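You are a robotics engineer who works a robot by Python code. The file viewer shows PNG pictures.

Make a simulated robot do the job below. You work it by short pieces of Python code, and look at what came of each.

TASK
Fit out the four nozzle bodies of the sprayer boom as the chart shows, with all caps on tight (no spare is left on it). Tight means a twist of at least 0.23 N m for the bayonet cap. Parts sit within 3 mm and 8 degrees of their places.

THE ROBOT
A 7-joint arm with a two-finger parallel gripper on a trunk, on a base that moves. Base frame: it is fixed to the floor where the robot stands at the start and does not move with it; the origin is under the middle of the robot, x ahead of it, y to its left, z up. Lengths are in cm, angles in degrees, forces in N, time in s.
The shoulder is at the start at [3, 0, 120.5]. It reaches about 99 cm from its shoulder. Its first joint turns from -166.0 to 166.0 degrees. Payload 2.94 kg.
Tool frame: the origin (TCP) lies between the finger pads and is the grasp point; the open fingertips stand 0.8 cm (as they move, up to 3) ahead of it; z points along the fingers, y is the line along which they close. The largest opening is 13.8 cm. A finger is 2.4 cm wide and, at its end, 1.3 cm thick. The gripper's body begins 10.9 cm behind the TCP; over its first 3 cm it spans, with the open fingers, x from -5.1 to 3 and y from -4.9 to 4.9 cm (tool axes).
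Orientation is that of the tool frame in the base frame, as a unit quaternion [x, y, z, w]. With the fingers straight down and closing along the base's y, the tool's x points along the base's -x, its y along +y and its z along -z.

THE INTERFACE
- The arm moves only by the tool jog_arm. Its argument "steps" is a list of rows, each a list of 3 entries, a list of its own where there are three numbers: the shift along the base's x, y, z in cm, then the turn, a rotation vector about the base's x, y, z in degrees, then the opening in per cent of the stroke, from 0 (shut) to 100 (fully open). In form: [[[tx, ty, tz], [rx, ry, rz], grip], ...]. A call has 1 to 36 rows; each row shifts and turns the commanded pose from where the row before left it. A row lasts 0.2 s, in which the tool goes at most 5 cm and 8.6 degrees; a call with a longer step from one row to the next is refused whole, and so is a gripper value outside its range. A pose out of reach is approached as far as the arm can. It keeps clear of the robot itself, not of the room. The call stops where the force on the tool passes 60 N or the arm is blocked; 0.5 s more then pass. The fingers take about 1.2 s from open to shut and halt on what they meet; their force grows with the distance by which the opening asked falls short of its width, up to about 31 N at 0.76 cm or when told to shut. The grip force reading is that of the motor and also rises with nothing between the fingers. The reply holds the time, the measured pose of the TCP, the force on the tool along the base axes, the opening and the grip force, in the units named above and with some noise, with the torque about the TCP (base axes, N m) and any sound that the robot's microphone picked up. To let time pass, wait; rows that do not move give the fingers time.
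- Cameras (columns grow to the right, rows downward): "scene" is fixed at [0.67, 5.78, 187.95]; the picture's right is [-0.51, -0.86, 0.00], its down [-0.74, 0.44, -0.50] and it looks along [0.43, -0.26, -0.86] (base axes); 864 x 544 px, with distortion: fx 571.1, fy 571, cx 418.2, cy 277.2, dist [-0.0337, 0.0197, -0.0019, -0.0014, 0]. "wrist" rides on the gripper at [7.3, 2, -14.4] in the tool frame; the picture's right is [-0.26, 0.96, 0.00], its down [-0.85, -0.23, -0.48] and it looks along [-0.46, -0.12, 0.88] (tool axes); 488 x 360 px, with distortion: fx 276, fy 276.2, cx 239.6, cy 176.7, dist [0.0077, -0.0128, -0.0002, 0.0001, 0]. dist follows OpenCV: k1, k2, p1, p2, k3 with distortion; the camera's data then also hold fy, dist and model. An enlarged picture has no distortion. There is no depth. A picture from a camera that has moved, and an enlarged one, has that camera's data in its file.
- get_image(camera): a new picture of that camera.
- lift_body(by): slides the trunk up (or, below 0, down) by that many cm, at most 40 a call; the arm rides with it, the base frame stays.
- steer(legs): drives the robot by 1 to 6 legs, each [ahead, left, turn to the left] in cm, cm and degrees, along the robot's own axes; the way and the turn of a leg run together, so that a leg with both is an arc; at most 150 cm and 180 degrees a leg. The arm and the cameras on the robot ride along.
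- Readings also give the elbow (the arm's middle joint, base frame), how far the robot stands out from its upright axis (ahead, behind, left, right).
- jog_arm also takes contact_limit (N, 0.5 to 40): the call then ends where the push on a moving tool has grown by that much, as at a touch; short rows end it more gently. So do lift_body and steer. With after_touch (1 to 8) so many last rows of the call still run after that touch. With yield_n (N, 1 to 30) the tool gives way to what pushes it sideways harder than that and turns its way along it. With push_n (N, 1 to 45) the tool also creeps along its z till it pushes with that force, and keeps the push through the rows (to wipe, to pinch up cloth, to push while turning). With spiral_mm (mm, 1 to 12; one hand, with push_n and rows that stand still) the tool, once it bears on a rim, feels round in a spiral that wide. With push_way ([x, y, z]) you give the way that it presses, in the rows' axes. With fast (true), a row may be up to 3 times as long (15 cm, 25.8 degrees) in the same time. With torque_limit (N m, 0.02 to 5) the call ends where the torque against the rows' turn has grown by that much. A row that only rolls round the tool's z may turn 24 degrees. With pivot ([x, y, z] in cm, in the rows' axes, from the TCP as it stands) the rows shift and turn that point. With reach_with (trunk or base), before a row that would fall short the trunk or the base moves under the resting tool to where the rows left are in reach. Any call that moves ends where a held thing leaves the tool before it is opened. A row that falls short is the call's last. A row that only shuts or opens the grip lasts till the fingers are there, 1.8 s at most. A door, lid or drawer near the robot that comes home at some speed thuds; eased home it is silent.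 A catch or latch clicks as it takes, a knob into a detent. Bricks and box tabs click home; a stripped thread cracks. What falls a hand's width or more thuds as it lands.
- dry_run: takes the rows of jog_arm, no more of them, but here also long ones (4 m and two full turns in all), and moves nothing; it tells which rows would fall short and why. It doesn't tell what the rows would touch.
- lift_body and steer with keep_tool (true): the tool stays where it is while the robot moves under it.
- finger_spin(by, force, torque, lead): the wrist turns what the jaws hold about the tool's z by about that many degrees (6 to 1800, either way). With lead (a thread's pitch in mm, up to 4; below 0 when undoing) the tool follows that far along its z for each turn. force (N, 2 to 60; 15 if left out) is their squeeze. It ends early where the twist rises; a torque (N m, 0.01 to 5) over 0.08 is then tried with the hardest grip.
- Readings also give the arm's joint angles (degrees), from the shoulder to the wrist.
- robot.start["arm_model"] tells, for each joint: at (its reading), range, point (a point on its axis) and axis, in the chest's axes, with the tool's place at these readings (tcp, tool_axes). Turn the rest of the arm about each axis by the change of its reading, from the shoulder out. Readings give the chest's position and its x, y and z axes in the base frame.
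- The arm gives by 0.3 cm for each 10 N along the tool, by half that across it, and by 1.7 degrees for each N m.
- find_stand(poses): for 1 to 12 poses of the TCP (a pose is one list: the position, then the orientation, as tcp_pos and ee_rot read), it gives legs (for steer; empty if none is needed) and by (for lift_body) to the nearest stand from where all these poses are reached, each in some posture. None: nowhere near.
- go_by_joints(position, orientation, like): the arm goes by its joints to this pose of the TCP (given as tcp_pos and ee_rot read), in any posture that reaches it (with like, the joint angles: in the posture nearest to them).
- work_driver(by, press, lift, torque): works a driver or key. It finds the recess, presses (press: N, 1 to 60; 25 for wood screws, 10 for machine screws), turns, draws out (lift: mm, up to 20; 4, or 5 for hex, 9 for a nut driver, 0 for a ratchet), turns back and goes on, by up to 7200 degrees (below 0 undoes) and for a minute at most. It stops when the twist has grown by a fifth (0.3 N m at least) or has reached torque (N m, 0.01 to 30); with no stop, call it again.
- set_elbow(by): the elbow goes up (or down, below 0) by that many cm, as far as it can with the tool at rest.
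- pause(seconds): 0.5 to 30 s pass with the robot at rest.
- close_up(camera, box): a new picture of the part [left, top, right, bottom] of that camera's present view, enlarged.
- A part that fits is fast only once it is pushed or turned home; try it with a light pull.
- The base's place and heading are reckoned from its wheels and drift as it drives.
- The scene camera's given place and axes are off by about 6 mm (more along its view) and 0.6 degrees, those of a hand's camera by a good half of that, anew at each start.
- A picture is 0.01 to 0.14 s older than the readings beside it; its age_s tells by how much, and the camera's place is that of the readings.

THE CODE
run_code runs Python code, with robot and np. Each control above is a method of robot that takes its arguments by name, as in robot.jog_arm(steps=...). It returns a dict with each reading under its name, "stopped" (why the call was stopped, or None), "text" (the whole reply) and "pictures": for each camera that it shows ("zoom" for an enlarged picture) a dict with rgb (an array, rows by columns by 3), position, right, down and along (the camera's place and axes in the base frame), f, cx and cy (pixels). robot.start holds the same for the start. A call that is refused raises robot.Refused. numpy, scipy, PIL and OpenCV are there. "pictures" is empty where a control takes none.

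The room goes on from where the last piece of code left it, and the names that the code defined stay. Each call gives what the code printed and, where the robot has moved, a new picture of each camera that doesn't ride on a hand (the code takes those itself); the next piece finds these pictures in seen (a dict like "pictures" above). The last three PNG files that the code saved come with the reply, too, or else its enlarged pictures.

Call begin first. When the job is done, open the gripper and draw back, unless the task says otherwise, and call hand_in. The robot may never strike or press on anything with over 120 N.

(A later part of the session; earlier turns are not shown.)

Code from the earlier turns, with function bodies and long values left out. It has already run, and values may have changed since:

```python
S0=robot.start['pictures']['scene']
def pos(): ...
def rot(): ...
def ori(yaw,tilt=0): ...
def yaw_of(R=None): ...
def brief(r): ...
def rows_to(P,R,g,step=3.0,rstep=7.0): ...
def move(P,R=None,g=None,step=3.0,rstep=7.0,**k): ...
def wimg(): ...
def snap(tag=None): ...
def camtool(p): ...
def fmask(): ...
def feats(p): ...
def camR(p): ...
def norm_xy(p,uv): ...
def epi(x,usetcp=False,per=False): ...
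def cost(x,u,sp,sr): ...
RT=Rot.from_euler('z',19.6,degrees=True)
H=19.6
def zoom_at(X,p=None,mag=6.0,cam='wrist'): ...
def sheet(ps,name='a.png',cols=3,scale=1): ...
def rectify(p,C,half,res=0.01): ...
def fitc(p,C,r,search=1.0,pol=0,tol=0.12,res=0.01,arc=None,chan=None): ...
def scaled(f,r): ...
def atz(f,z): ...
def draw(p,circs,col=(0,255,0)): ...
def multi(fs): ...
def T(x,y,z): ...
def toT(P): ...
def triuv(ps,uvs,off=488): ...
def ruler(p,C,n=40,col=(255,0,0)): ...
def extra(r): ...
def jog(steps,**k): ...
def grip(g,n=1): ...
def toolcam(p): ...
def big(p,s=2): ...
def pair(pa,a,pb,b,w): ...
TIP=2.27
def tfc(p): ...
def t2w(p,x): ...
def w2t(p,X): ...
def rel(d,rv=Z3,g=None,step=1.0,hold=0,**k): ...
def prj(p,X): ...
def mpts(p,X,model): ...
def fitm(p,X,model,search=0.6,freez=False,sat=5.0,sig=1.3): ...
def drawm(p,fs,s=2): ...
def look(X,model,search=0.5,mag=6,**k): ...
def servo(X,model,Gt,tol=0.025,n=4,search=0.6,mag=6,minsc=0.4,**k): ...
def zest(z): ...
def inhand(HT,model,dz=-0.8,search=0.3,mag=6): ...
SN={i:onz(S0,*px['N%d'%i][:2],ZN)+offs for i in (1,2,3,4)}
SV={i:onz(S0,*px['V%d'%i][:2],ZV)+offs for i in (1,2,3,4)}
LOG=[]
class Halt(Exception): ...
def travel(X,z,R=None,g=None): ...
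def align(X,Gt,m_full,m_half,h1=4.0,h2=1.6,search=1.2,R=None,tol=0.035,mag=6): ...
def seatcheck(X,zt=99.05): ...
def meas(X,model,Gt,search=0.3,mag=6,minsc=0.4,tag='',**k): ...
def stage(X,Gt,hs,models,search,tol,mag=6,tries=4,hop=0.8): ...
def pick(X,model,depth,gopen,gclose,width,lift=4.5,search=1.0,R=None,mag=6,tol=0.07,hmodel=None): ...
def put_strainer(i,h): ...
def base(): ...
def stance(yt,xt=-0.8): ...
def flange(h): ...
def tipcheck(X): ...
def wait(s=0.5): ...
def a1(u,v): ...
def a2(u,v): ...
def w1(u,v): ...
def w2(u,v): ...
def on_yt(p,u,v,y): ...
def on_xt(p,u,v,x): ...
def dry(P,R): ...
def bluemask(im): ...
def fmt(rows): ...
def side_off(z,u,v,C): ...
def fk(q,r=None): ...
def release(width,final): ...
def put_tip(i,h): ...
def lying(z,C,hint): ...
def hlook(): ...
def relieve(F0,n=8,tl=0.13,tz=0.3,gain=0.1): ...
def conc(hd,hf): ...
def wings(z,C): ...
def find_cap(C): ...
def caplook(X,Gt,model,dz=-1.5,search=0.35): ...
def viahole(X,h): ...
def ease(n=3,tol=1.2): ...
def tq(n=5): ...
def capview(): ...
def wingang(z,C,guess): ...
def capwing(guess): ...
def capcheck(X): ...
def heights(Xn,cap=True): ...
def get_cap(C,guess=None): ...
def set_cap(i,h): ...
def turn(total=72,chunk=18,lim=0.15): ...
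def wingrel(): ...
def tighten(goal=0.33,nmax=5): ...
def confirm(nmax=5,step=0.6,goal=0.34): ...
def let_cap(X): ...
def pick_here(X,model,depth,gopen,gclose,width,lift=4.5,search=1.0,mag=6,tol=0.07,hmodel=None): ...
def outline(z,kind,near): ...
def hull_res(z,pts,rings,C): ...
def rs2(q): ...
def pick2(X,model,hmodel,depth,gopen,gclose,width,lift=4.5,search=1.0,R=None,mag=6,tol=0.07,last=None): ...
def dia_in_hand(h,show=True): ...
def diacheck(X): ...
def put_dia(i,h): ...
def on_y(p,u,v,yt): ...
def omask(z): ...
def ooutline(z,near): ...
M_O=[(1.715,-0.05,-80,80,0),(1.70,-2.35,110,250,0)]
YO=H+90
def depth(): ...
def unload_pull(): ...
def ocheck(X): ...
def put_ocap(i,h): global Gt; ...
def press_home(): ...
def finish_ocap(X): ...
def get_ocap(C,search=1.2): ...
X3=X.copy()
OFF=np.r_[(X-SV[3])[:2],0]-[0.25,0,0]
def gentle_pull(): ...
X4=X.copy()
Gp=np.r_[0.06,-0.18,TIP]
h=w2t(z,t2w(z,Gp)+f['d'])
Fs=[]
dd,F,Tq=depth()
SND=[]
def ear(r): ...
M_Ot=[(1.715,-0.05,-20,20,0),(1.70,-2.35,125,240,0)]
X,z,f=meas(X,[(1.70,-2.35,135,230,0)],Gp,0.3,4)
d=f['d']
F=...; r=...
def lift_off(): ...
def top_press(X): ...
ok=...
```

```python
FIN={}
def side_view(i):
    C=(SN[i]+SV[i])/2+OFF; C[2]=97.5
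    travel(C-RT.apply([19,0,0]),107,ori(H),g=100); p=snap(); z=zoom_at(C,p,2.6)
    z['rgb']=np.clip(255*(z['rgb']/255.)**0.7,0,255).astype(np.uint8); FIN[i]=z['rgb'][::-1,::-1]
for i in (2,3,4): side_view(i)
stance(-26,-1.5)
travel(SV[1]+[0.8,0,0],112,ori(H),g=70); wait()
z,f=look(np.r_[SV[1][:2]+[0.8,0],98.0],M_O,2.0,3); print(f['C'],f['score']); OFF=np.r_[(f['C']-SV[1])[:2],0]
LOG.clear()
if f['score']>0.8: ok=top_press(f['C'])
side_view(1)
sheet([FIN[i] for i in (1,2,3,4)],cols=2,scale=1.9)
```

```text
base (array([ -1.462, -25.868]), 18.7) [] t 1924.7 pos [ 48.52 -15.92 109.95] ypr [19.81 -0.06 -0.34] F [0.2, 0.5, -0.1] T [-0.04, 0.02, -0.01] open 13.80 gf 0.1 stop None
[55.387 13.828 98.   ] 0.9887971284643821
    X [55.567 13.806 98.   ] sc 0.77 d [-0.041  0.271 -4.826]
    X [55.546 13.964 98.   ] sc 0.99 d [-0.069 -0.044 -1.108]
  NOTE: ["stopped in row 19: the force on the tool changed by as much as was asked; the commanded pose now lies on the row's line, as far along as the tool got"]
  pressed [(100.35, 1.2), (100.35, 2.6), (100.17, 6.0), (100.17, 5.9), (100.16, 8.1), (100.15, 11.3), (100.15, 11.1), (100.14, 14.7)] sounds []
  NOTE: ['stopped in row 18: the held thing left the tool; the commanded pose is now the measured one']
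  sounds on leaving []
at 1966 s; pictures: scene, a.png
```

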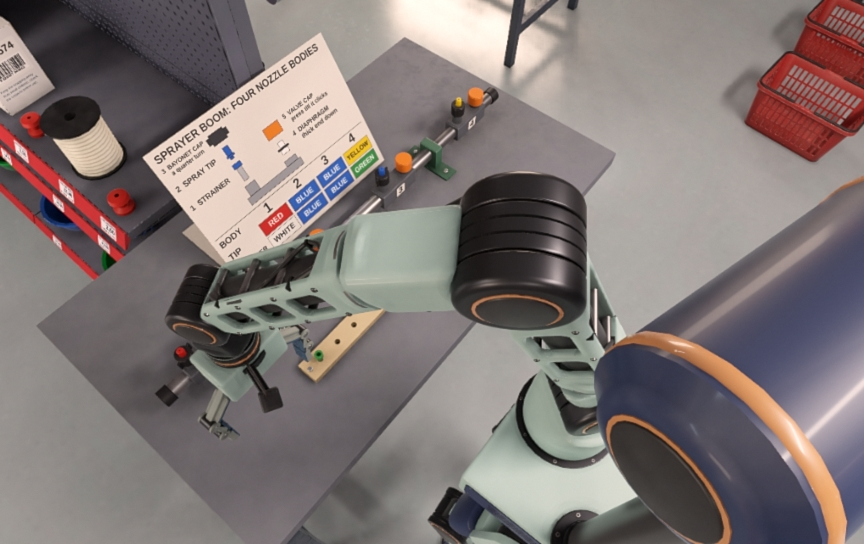

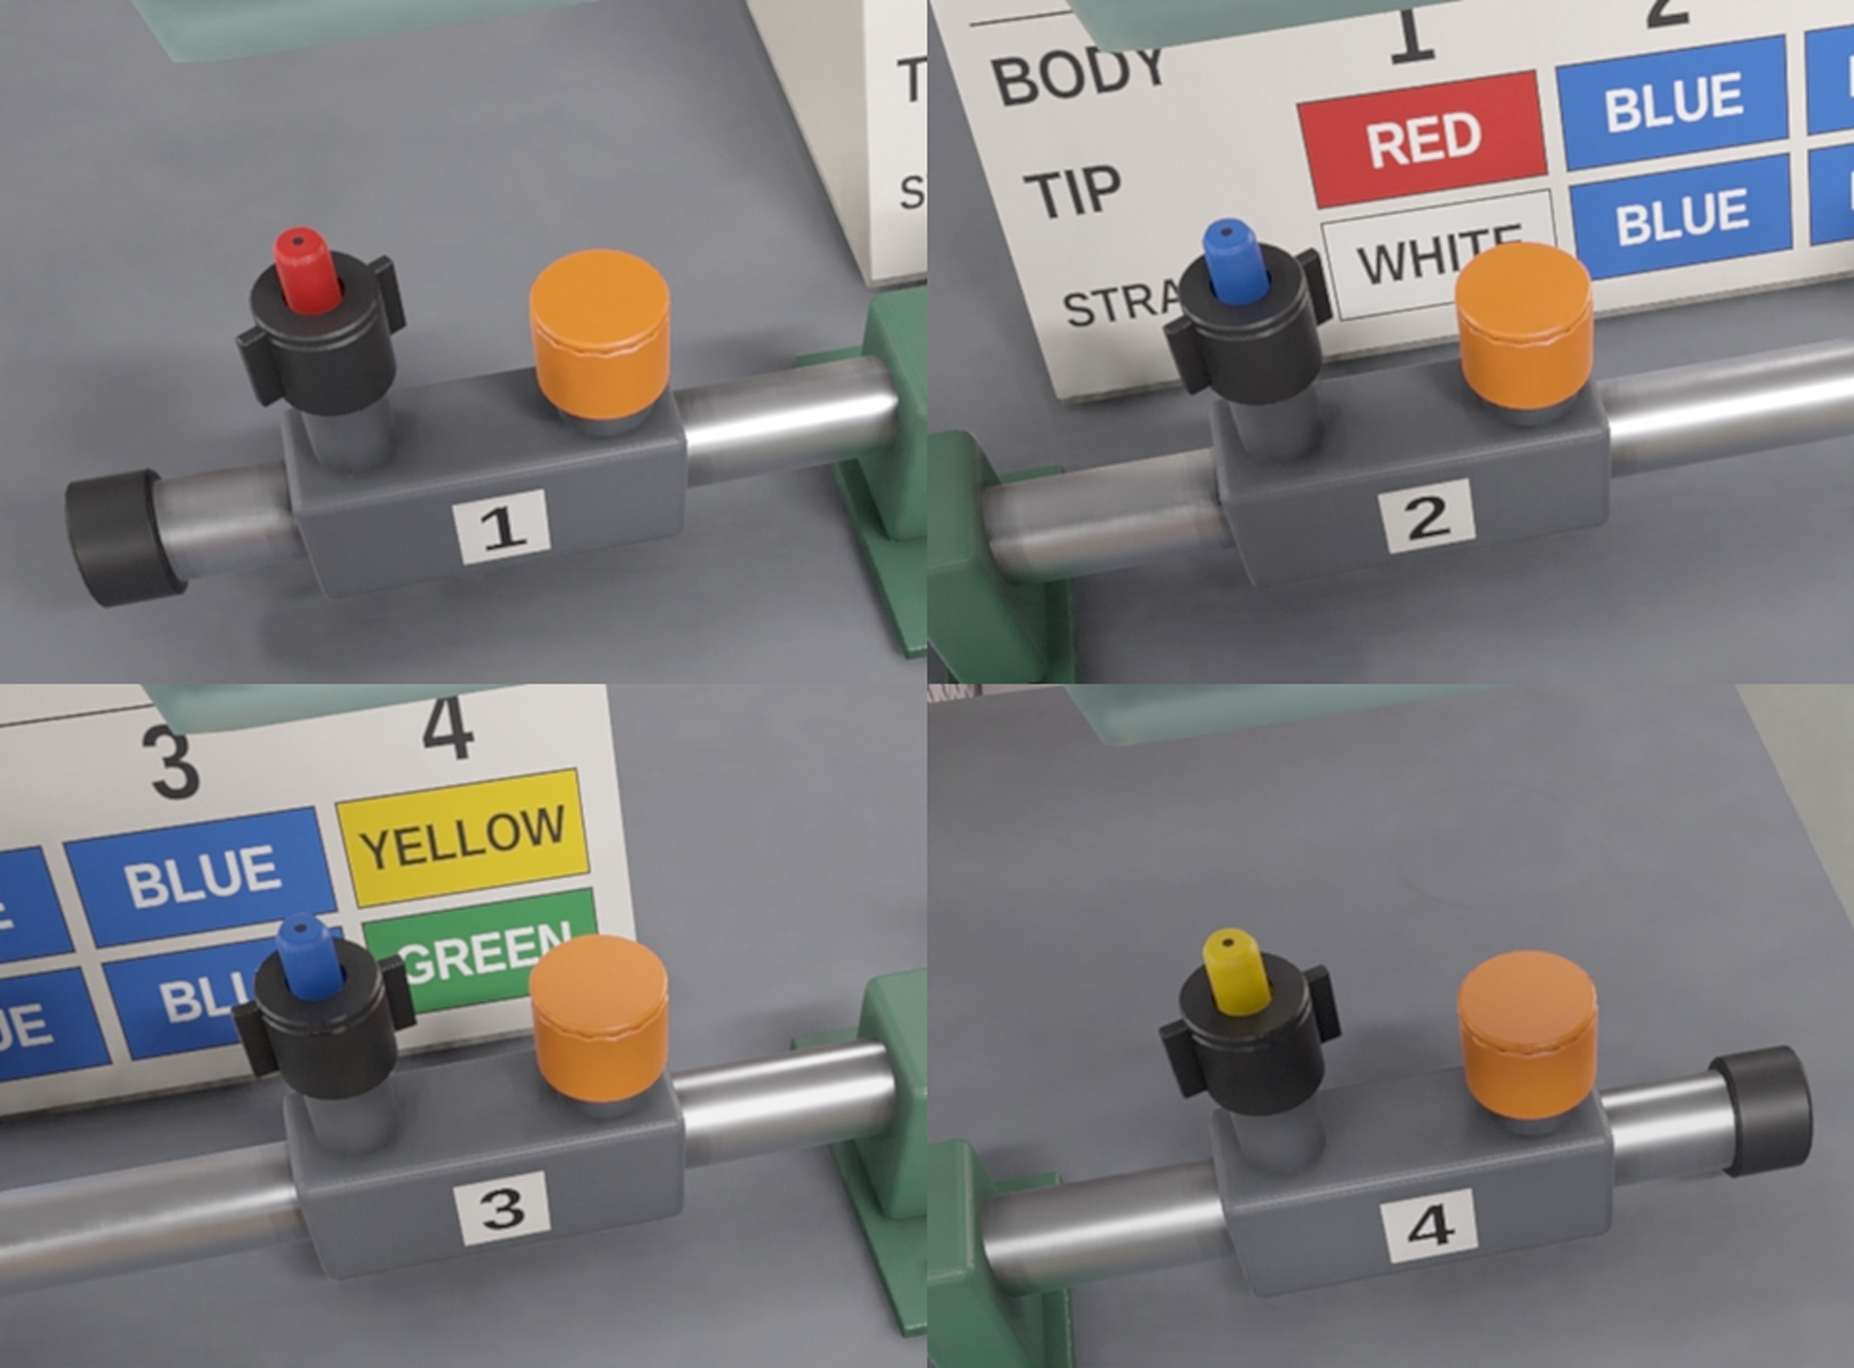

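```python
stance(-50,-3.0)
b,_=base(); r=move(T(b[0]+36,b[1]-14,120),ori(H),g=100); r=wait(2); print(brief(r))
sc=robot.get_image(camera='scene')['pictures']['scene']
sheet([S0['rgb'],sc['rgb']],cols=2)
```

```text
base (array([ -3.024, -49.929]), 18.7) [] t 1972.5 pos [ 55.31 -38.61 109.94] ypr [19.81 -0.17 -0.32] F [-0.3, 0.1, 0.1] T [-0.02, 0.0, 0.02] open 13.79 gf 0.1 stop None
t 1977.0 pos [ 52.34 -49.13 119.98] ypr [19.81  0.04  0.23] F [0.4, -0.4, 0.0] T [-0.01, -0.03, -0.01] open 13.79 gf 0.1 stop None
at 1977 s; pictures: scene, a.png
```

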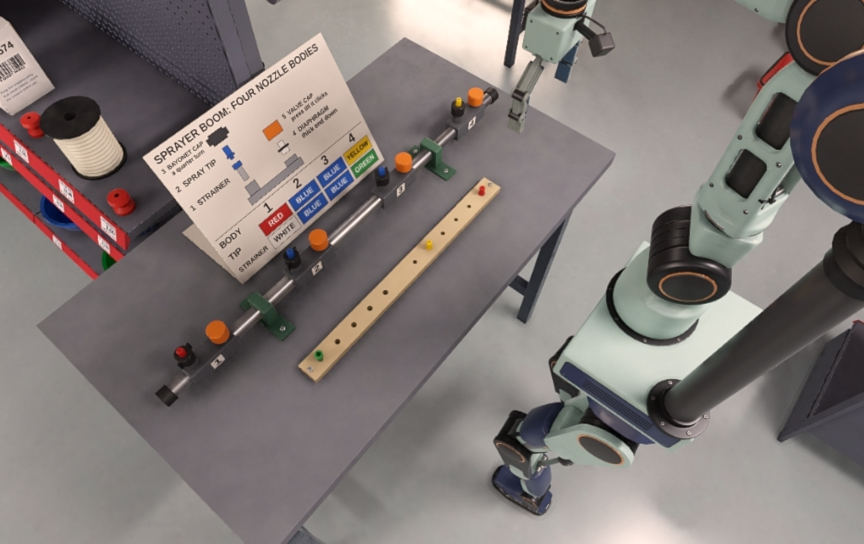

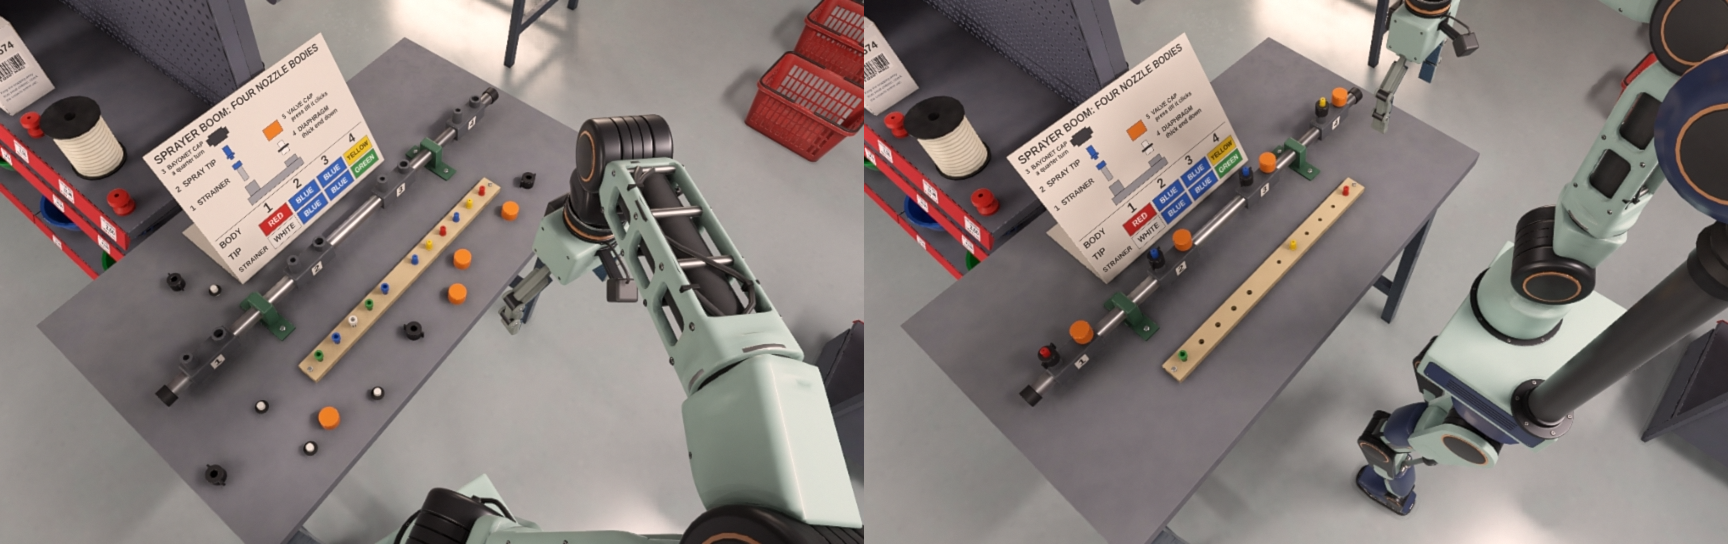

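Request:
hand_in()

```text
Handed in.
```

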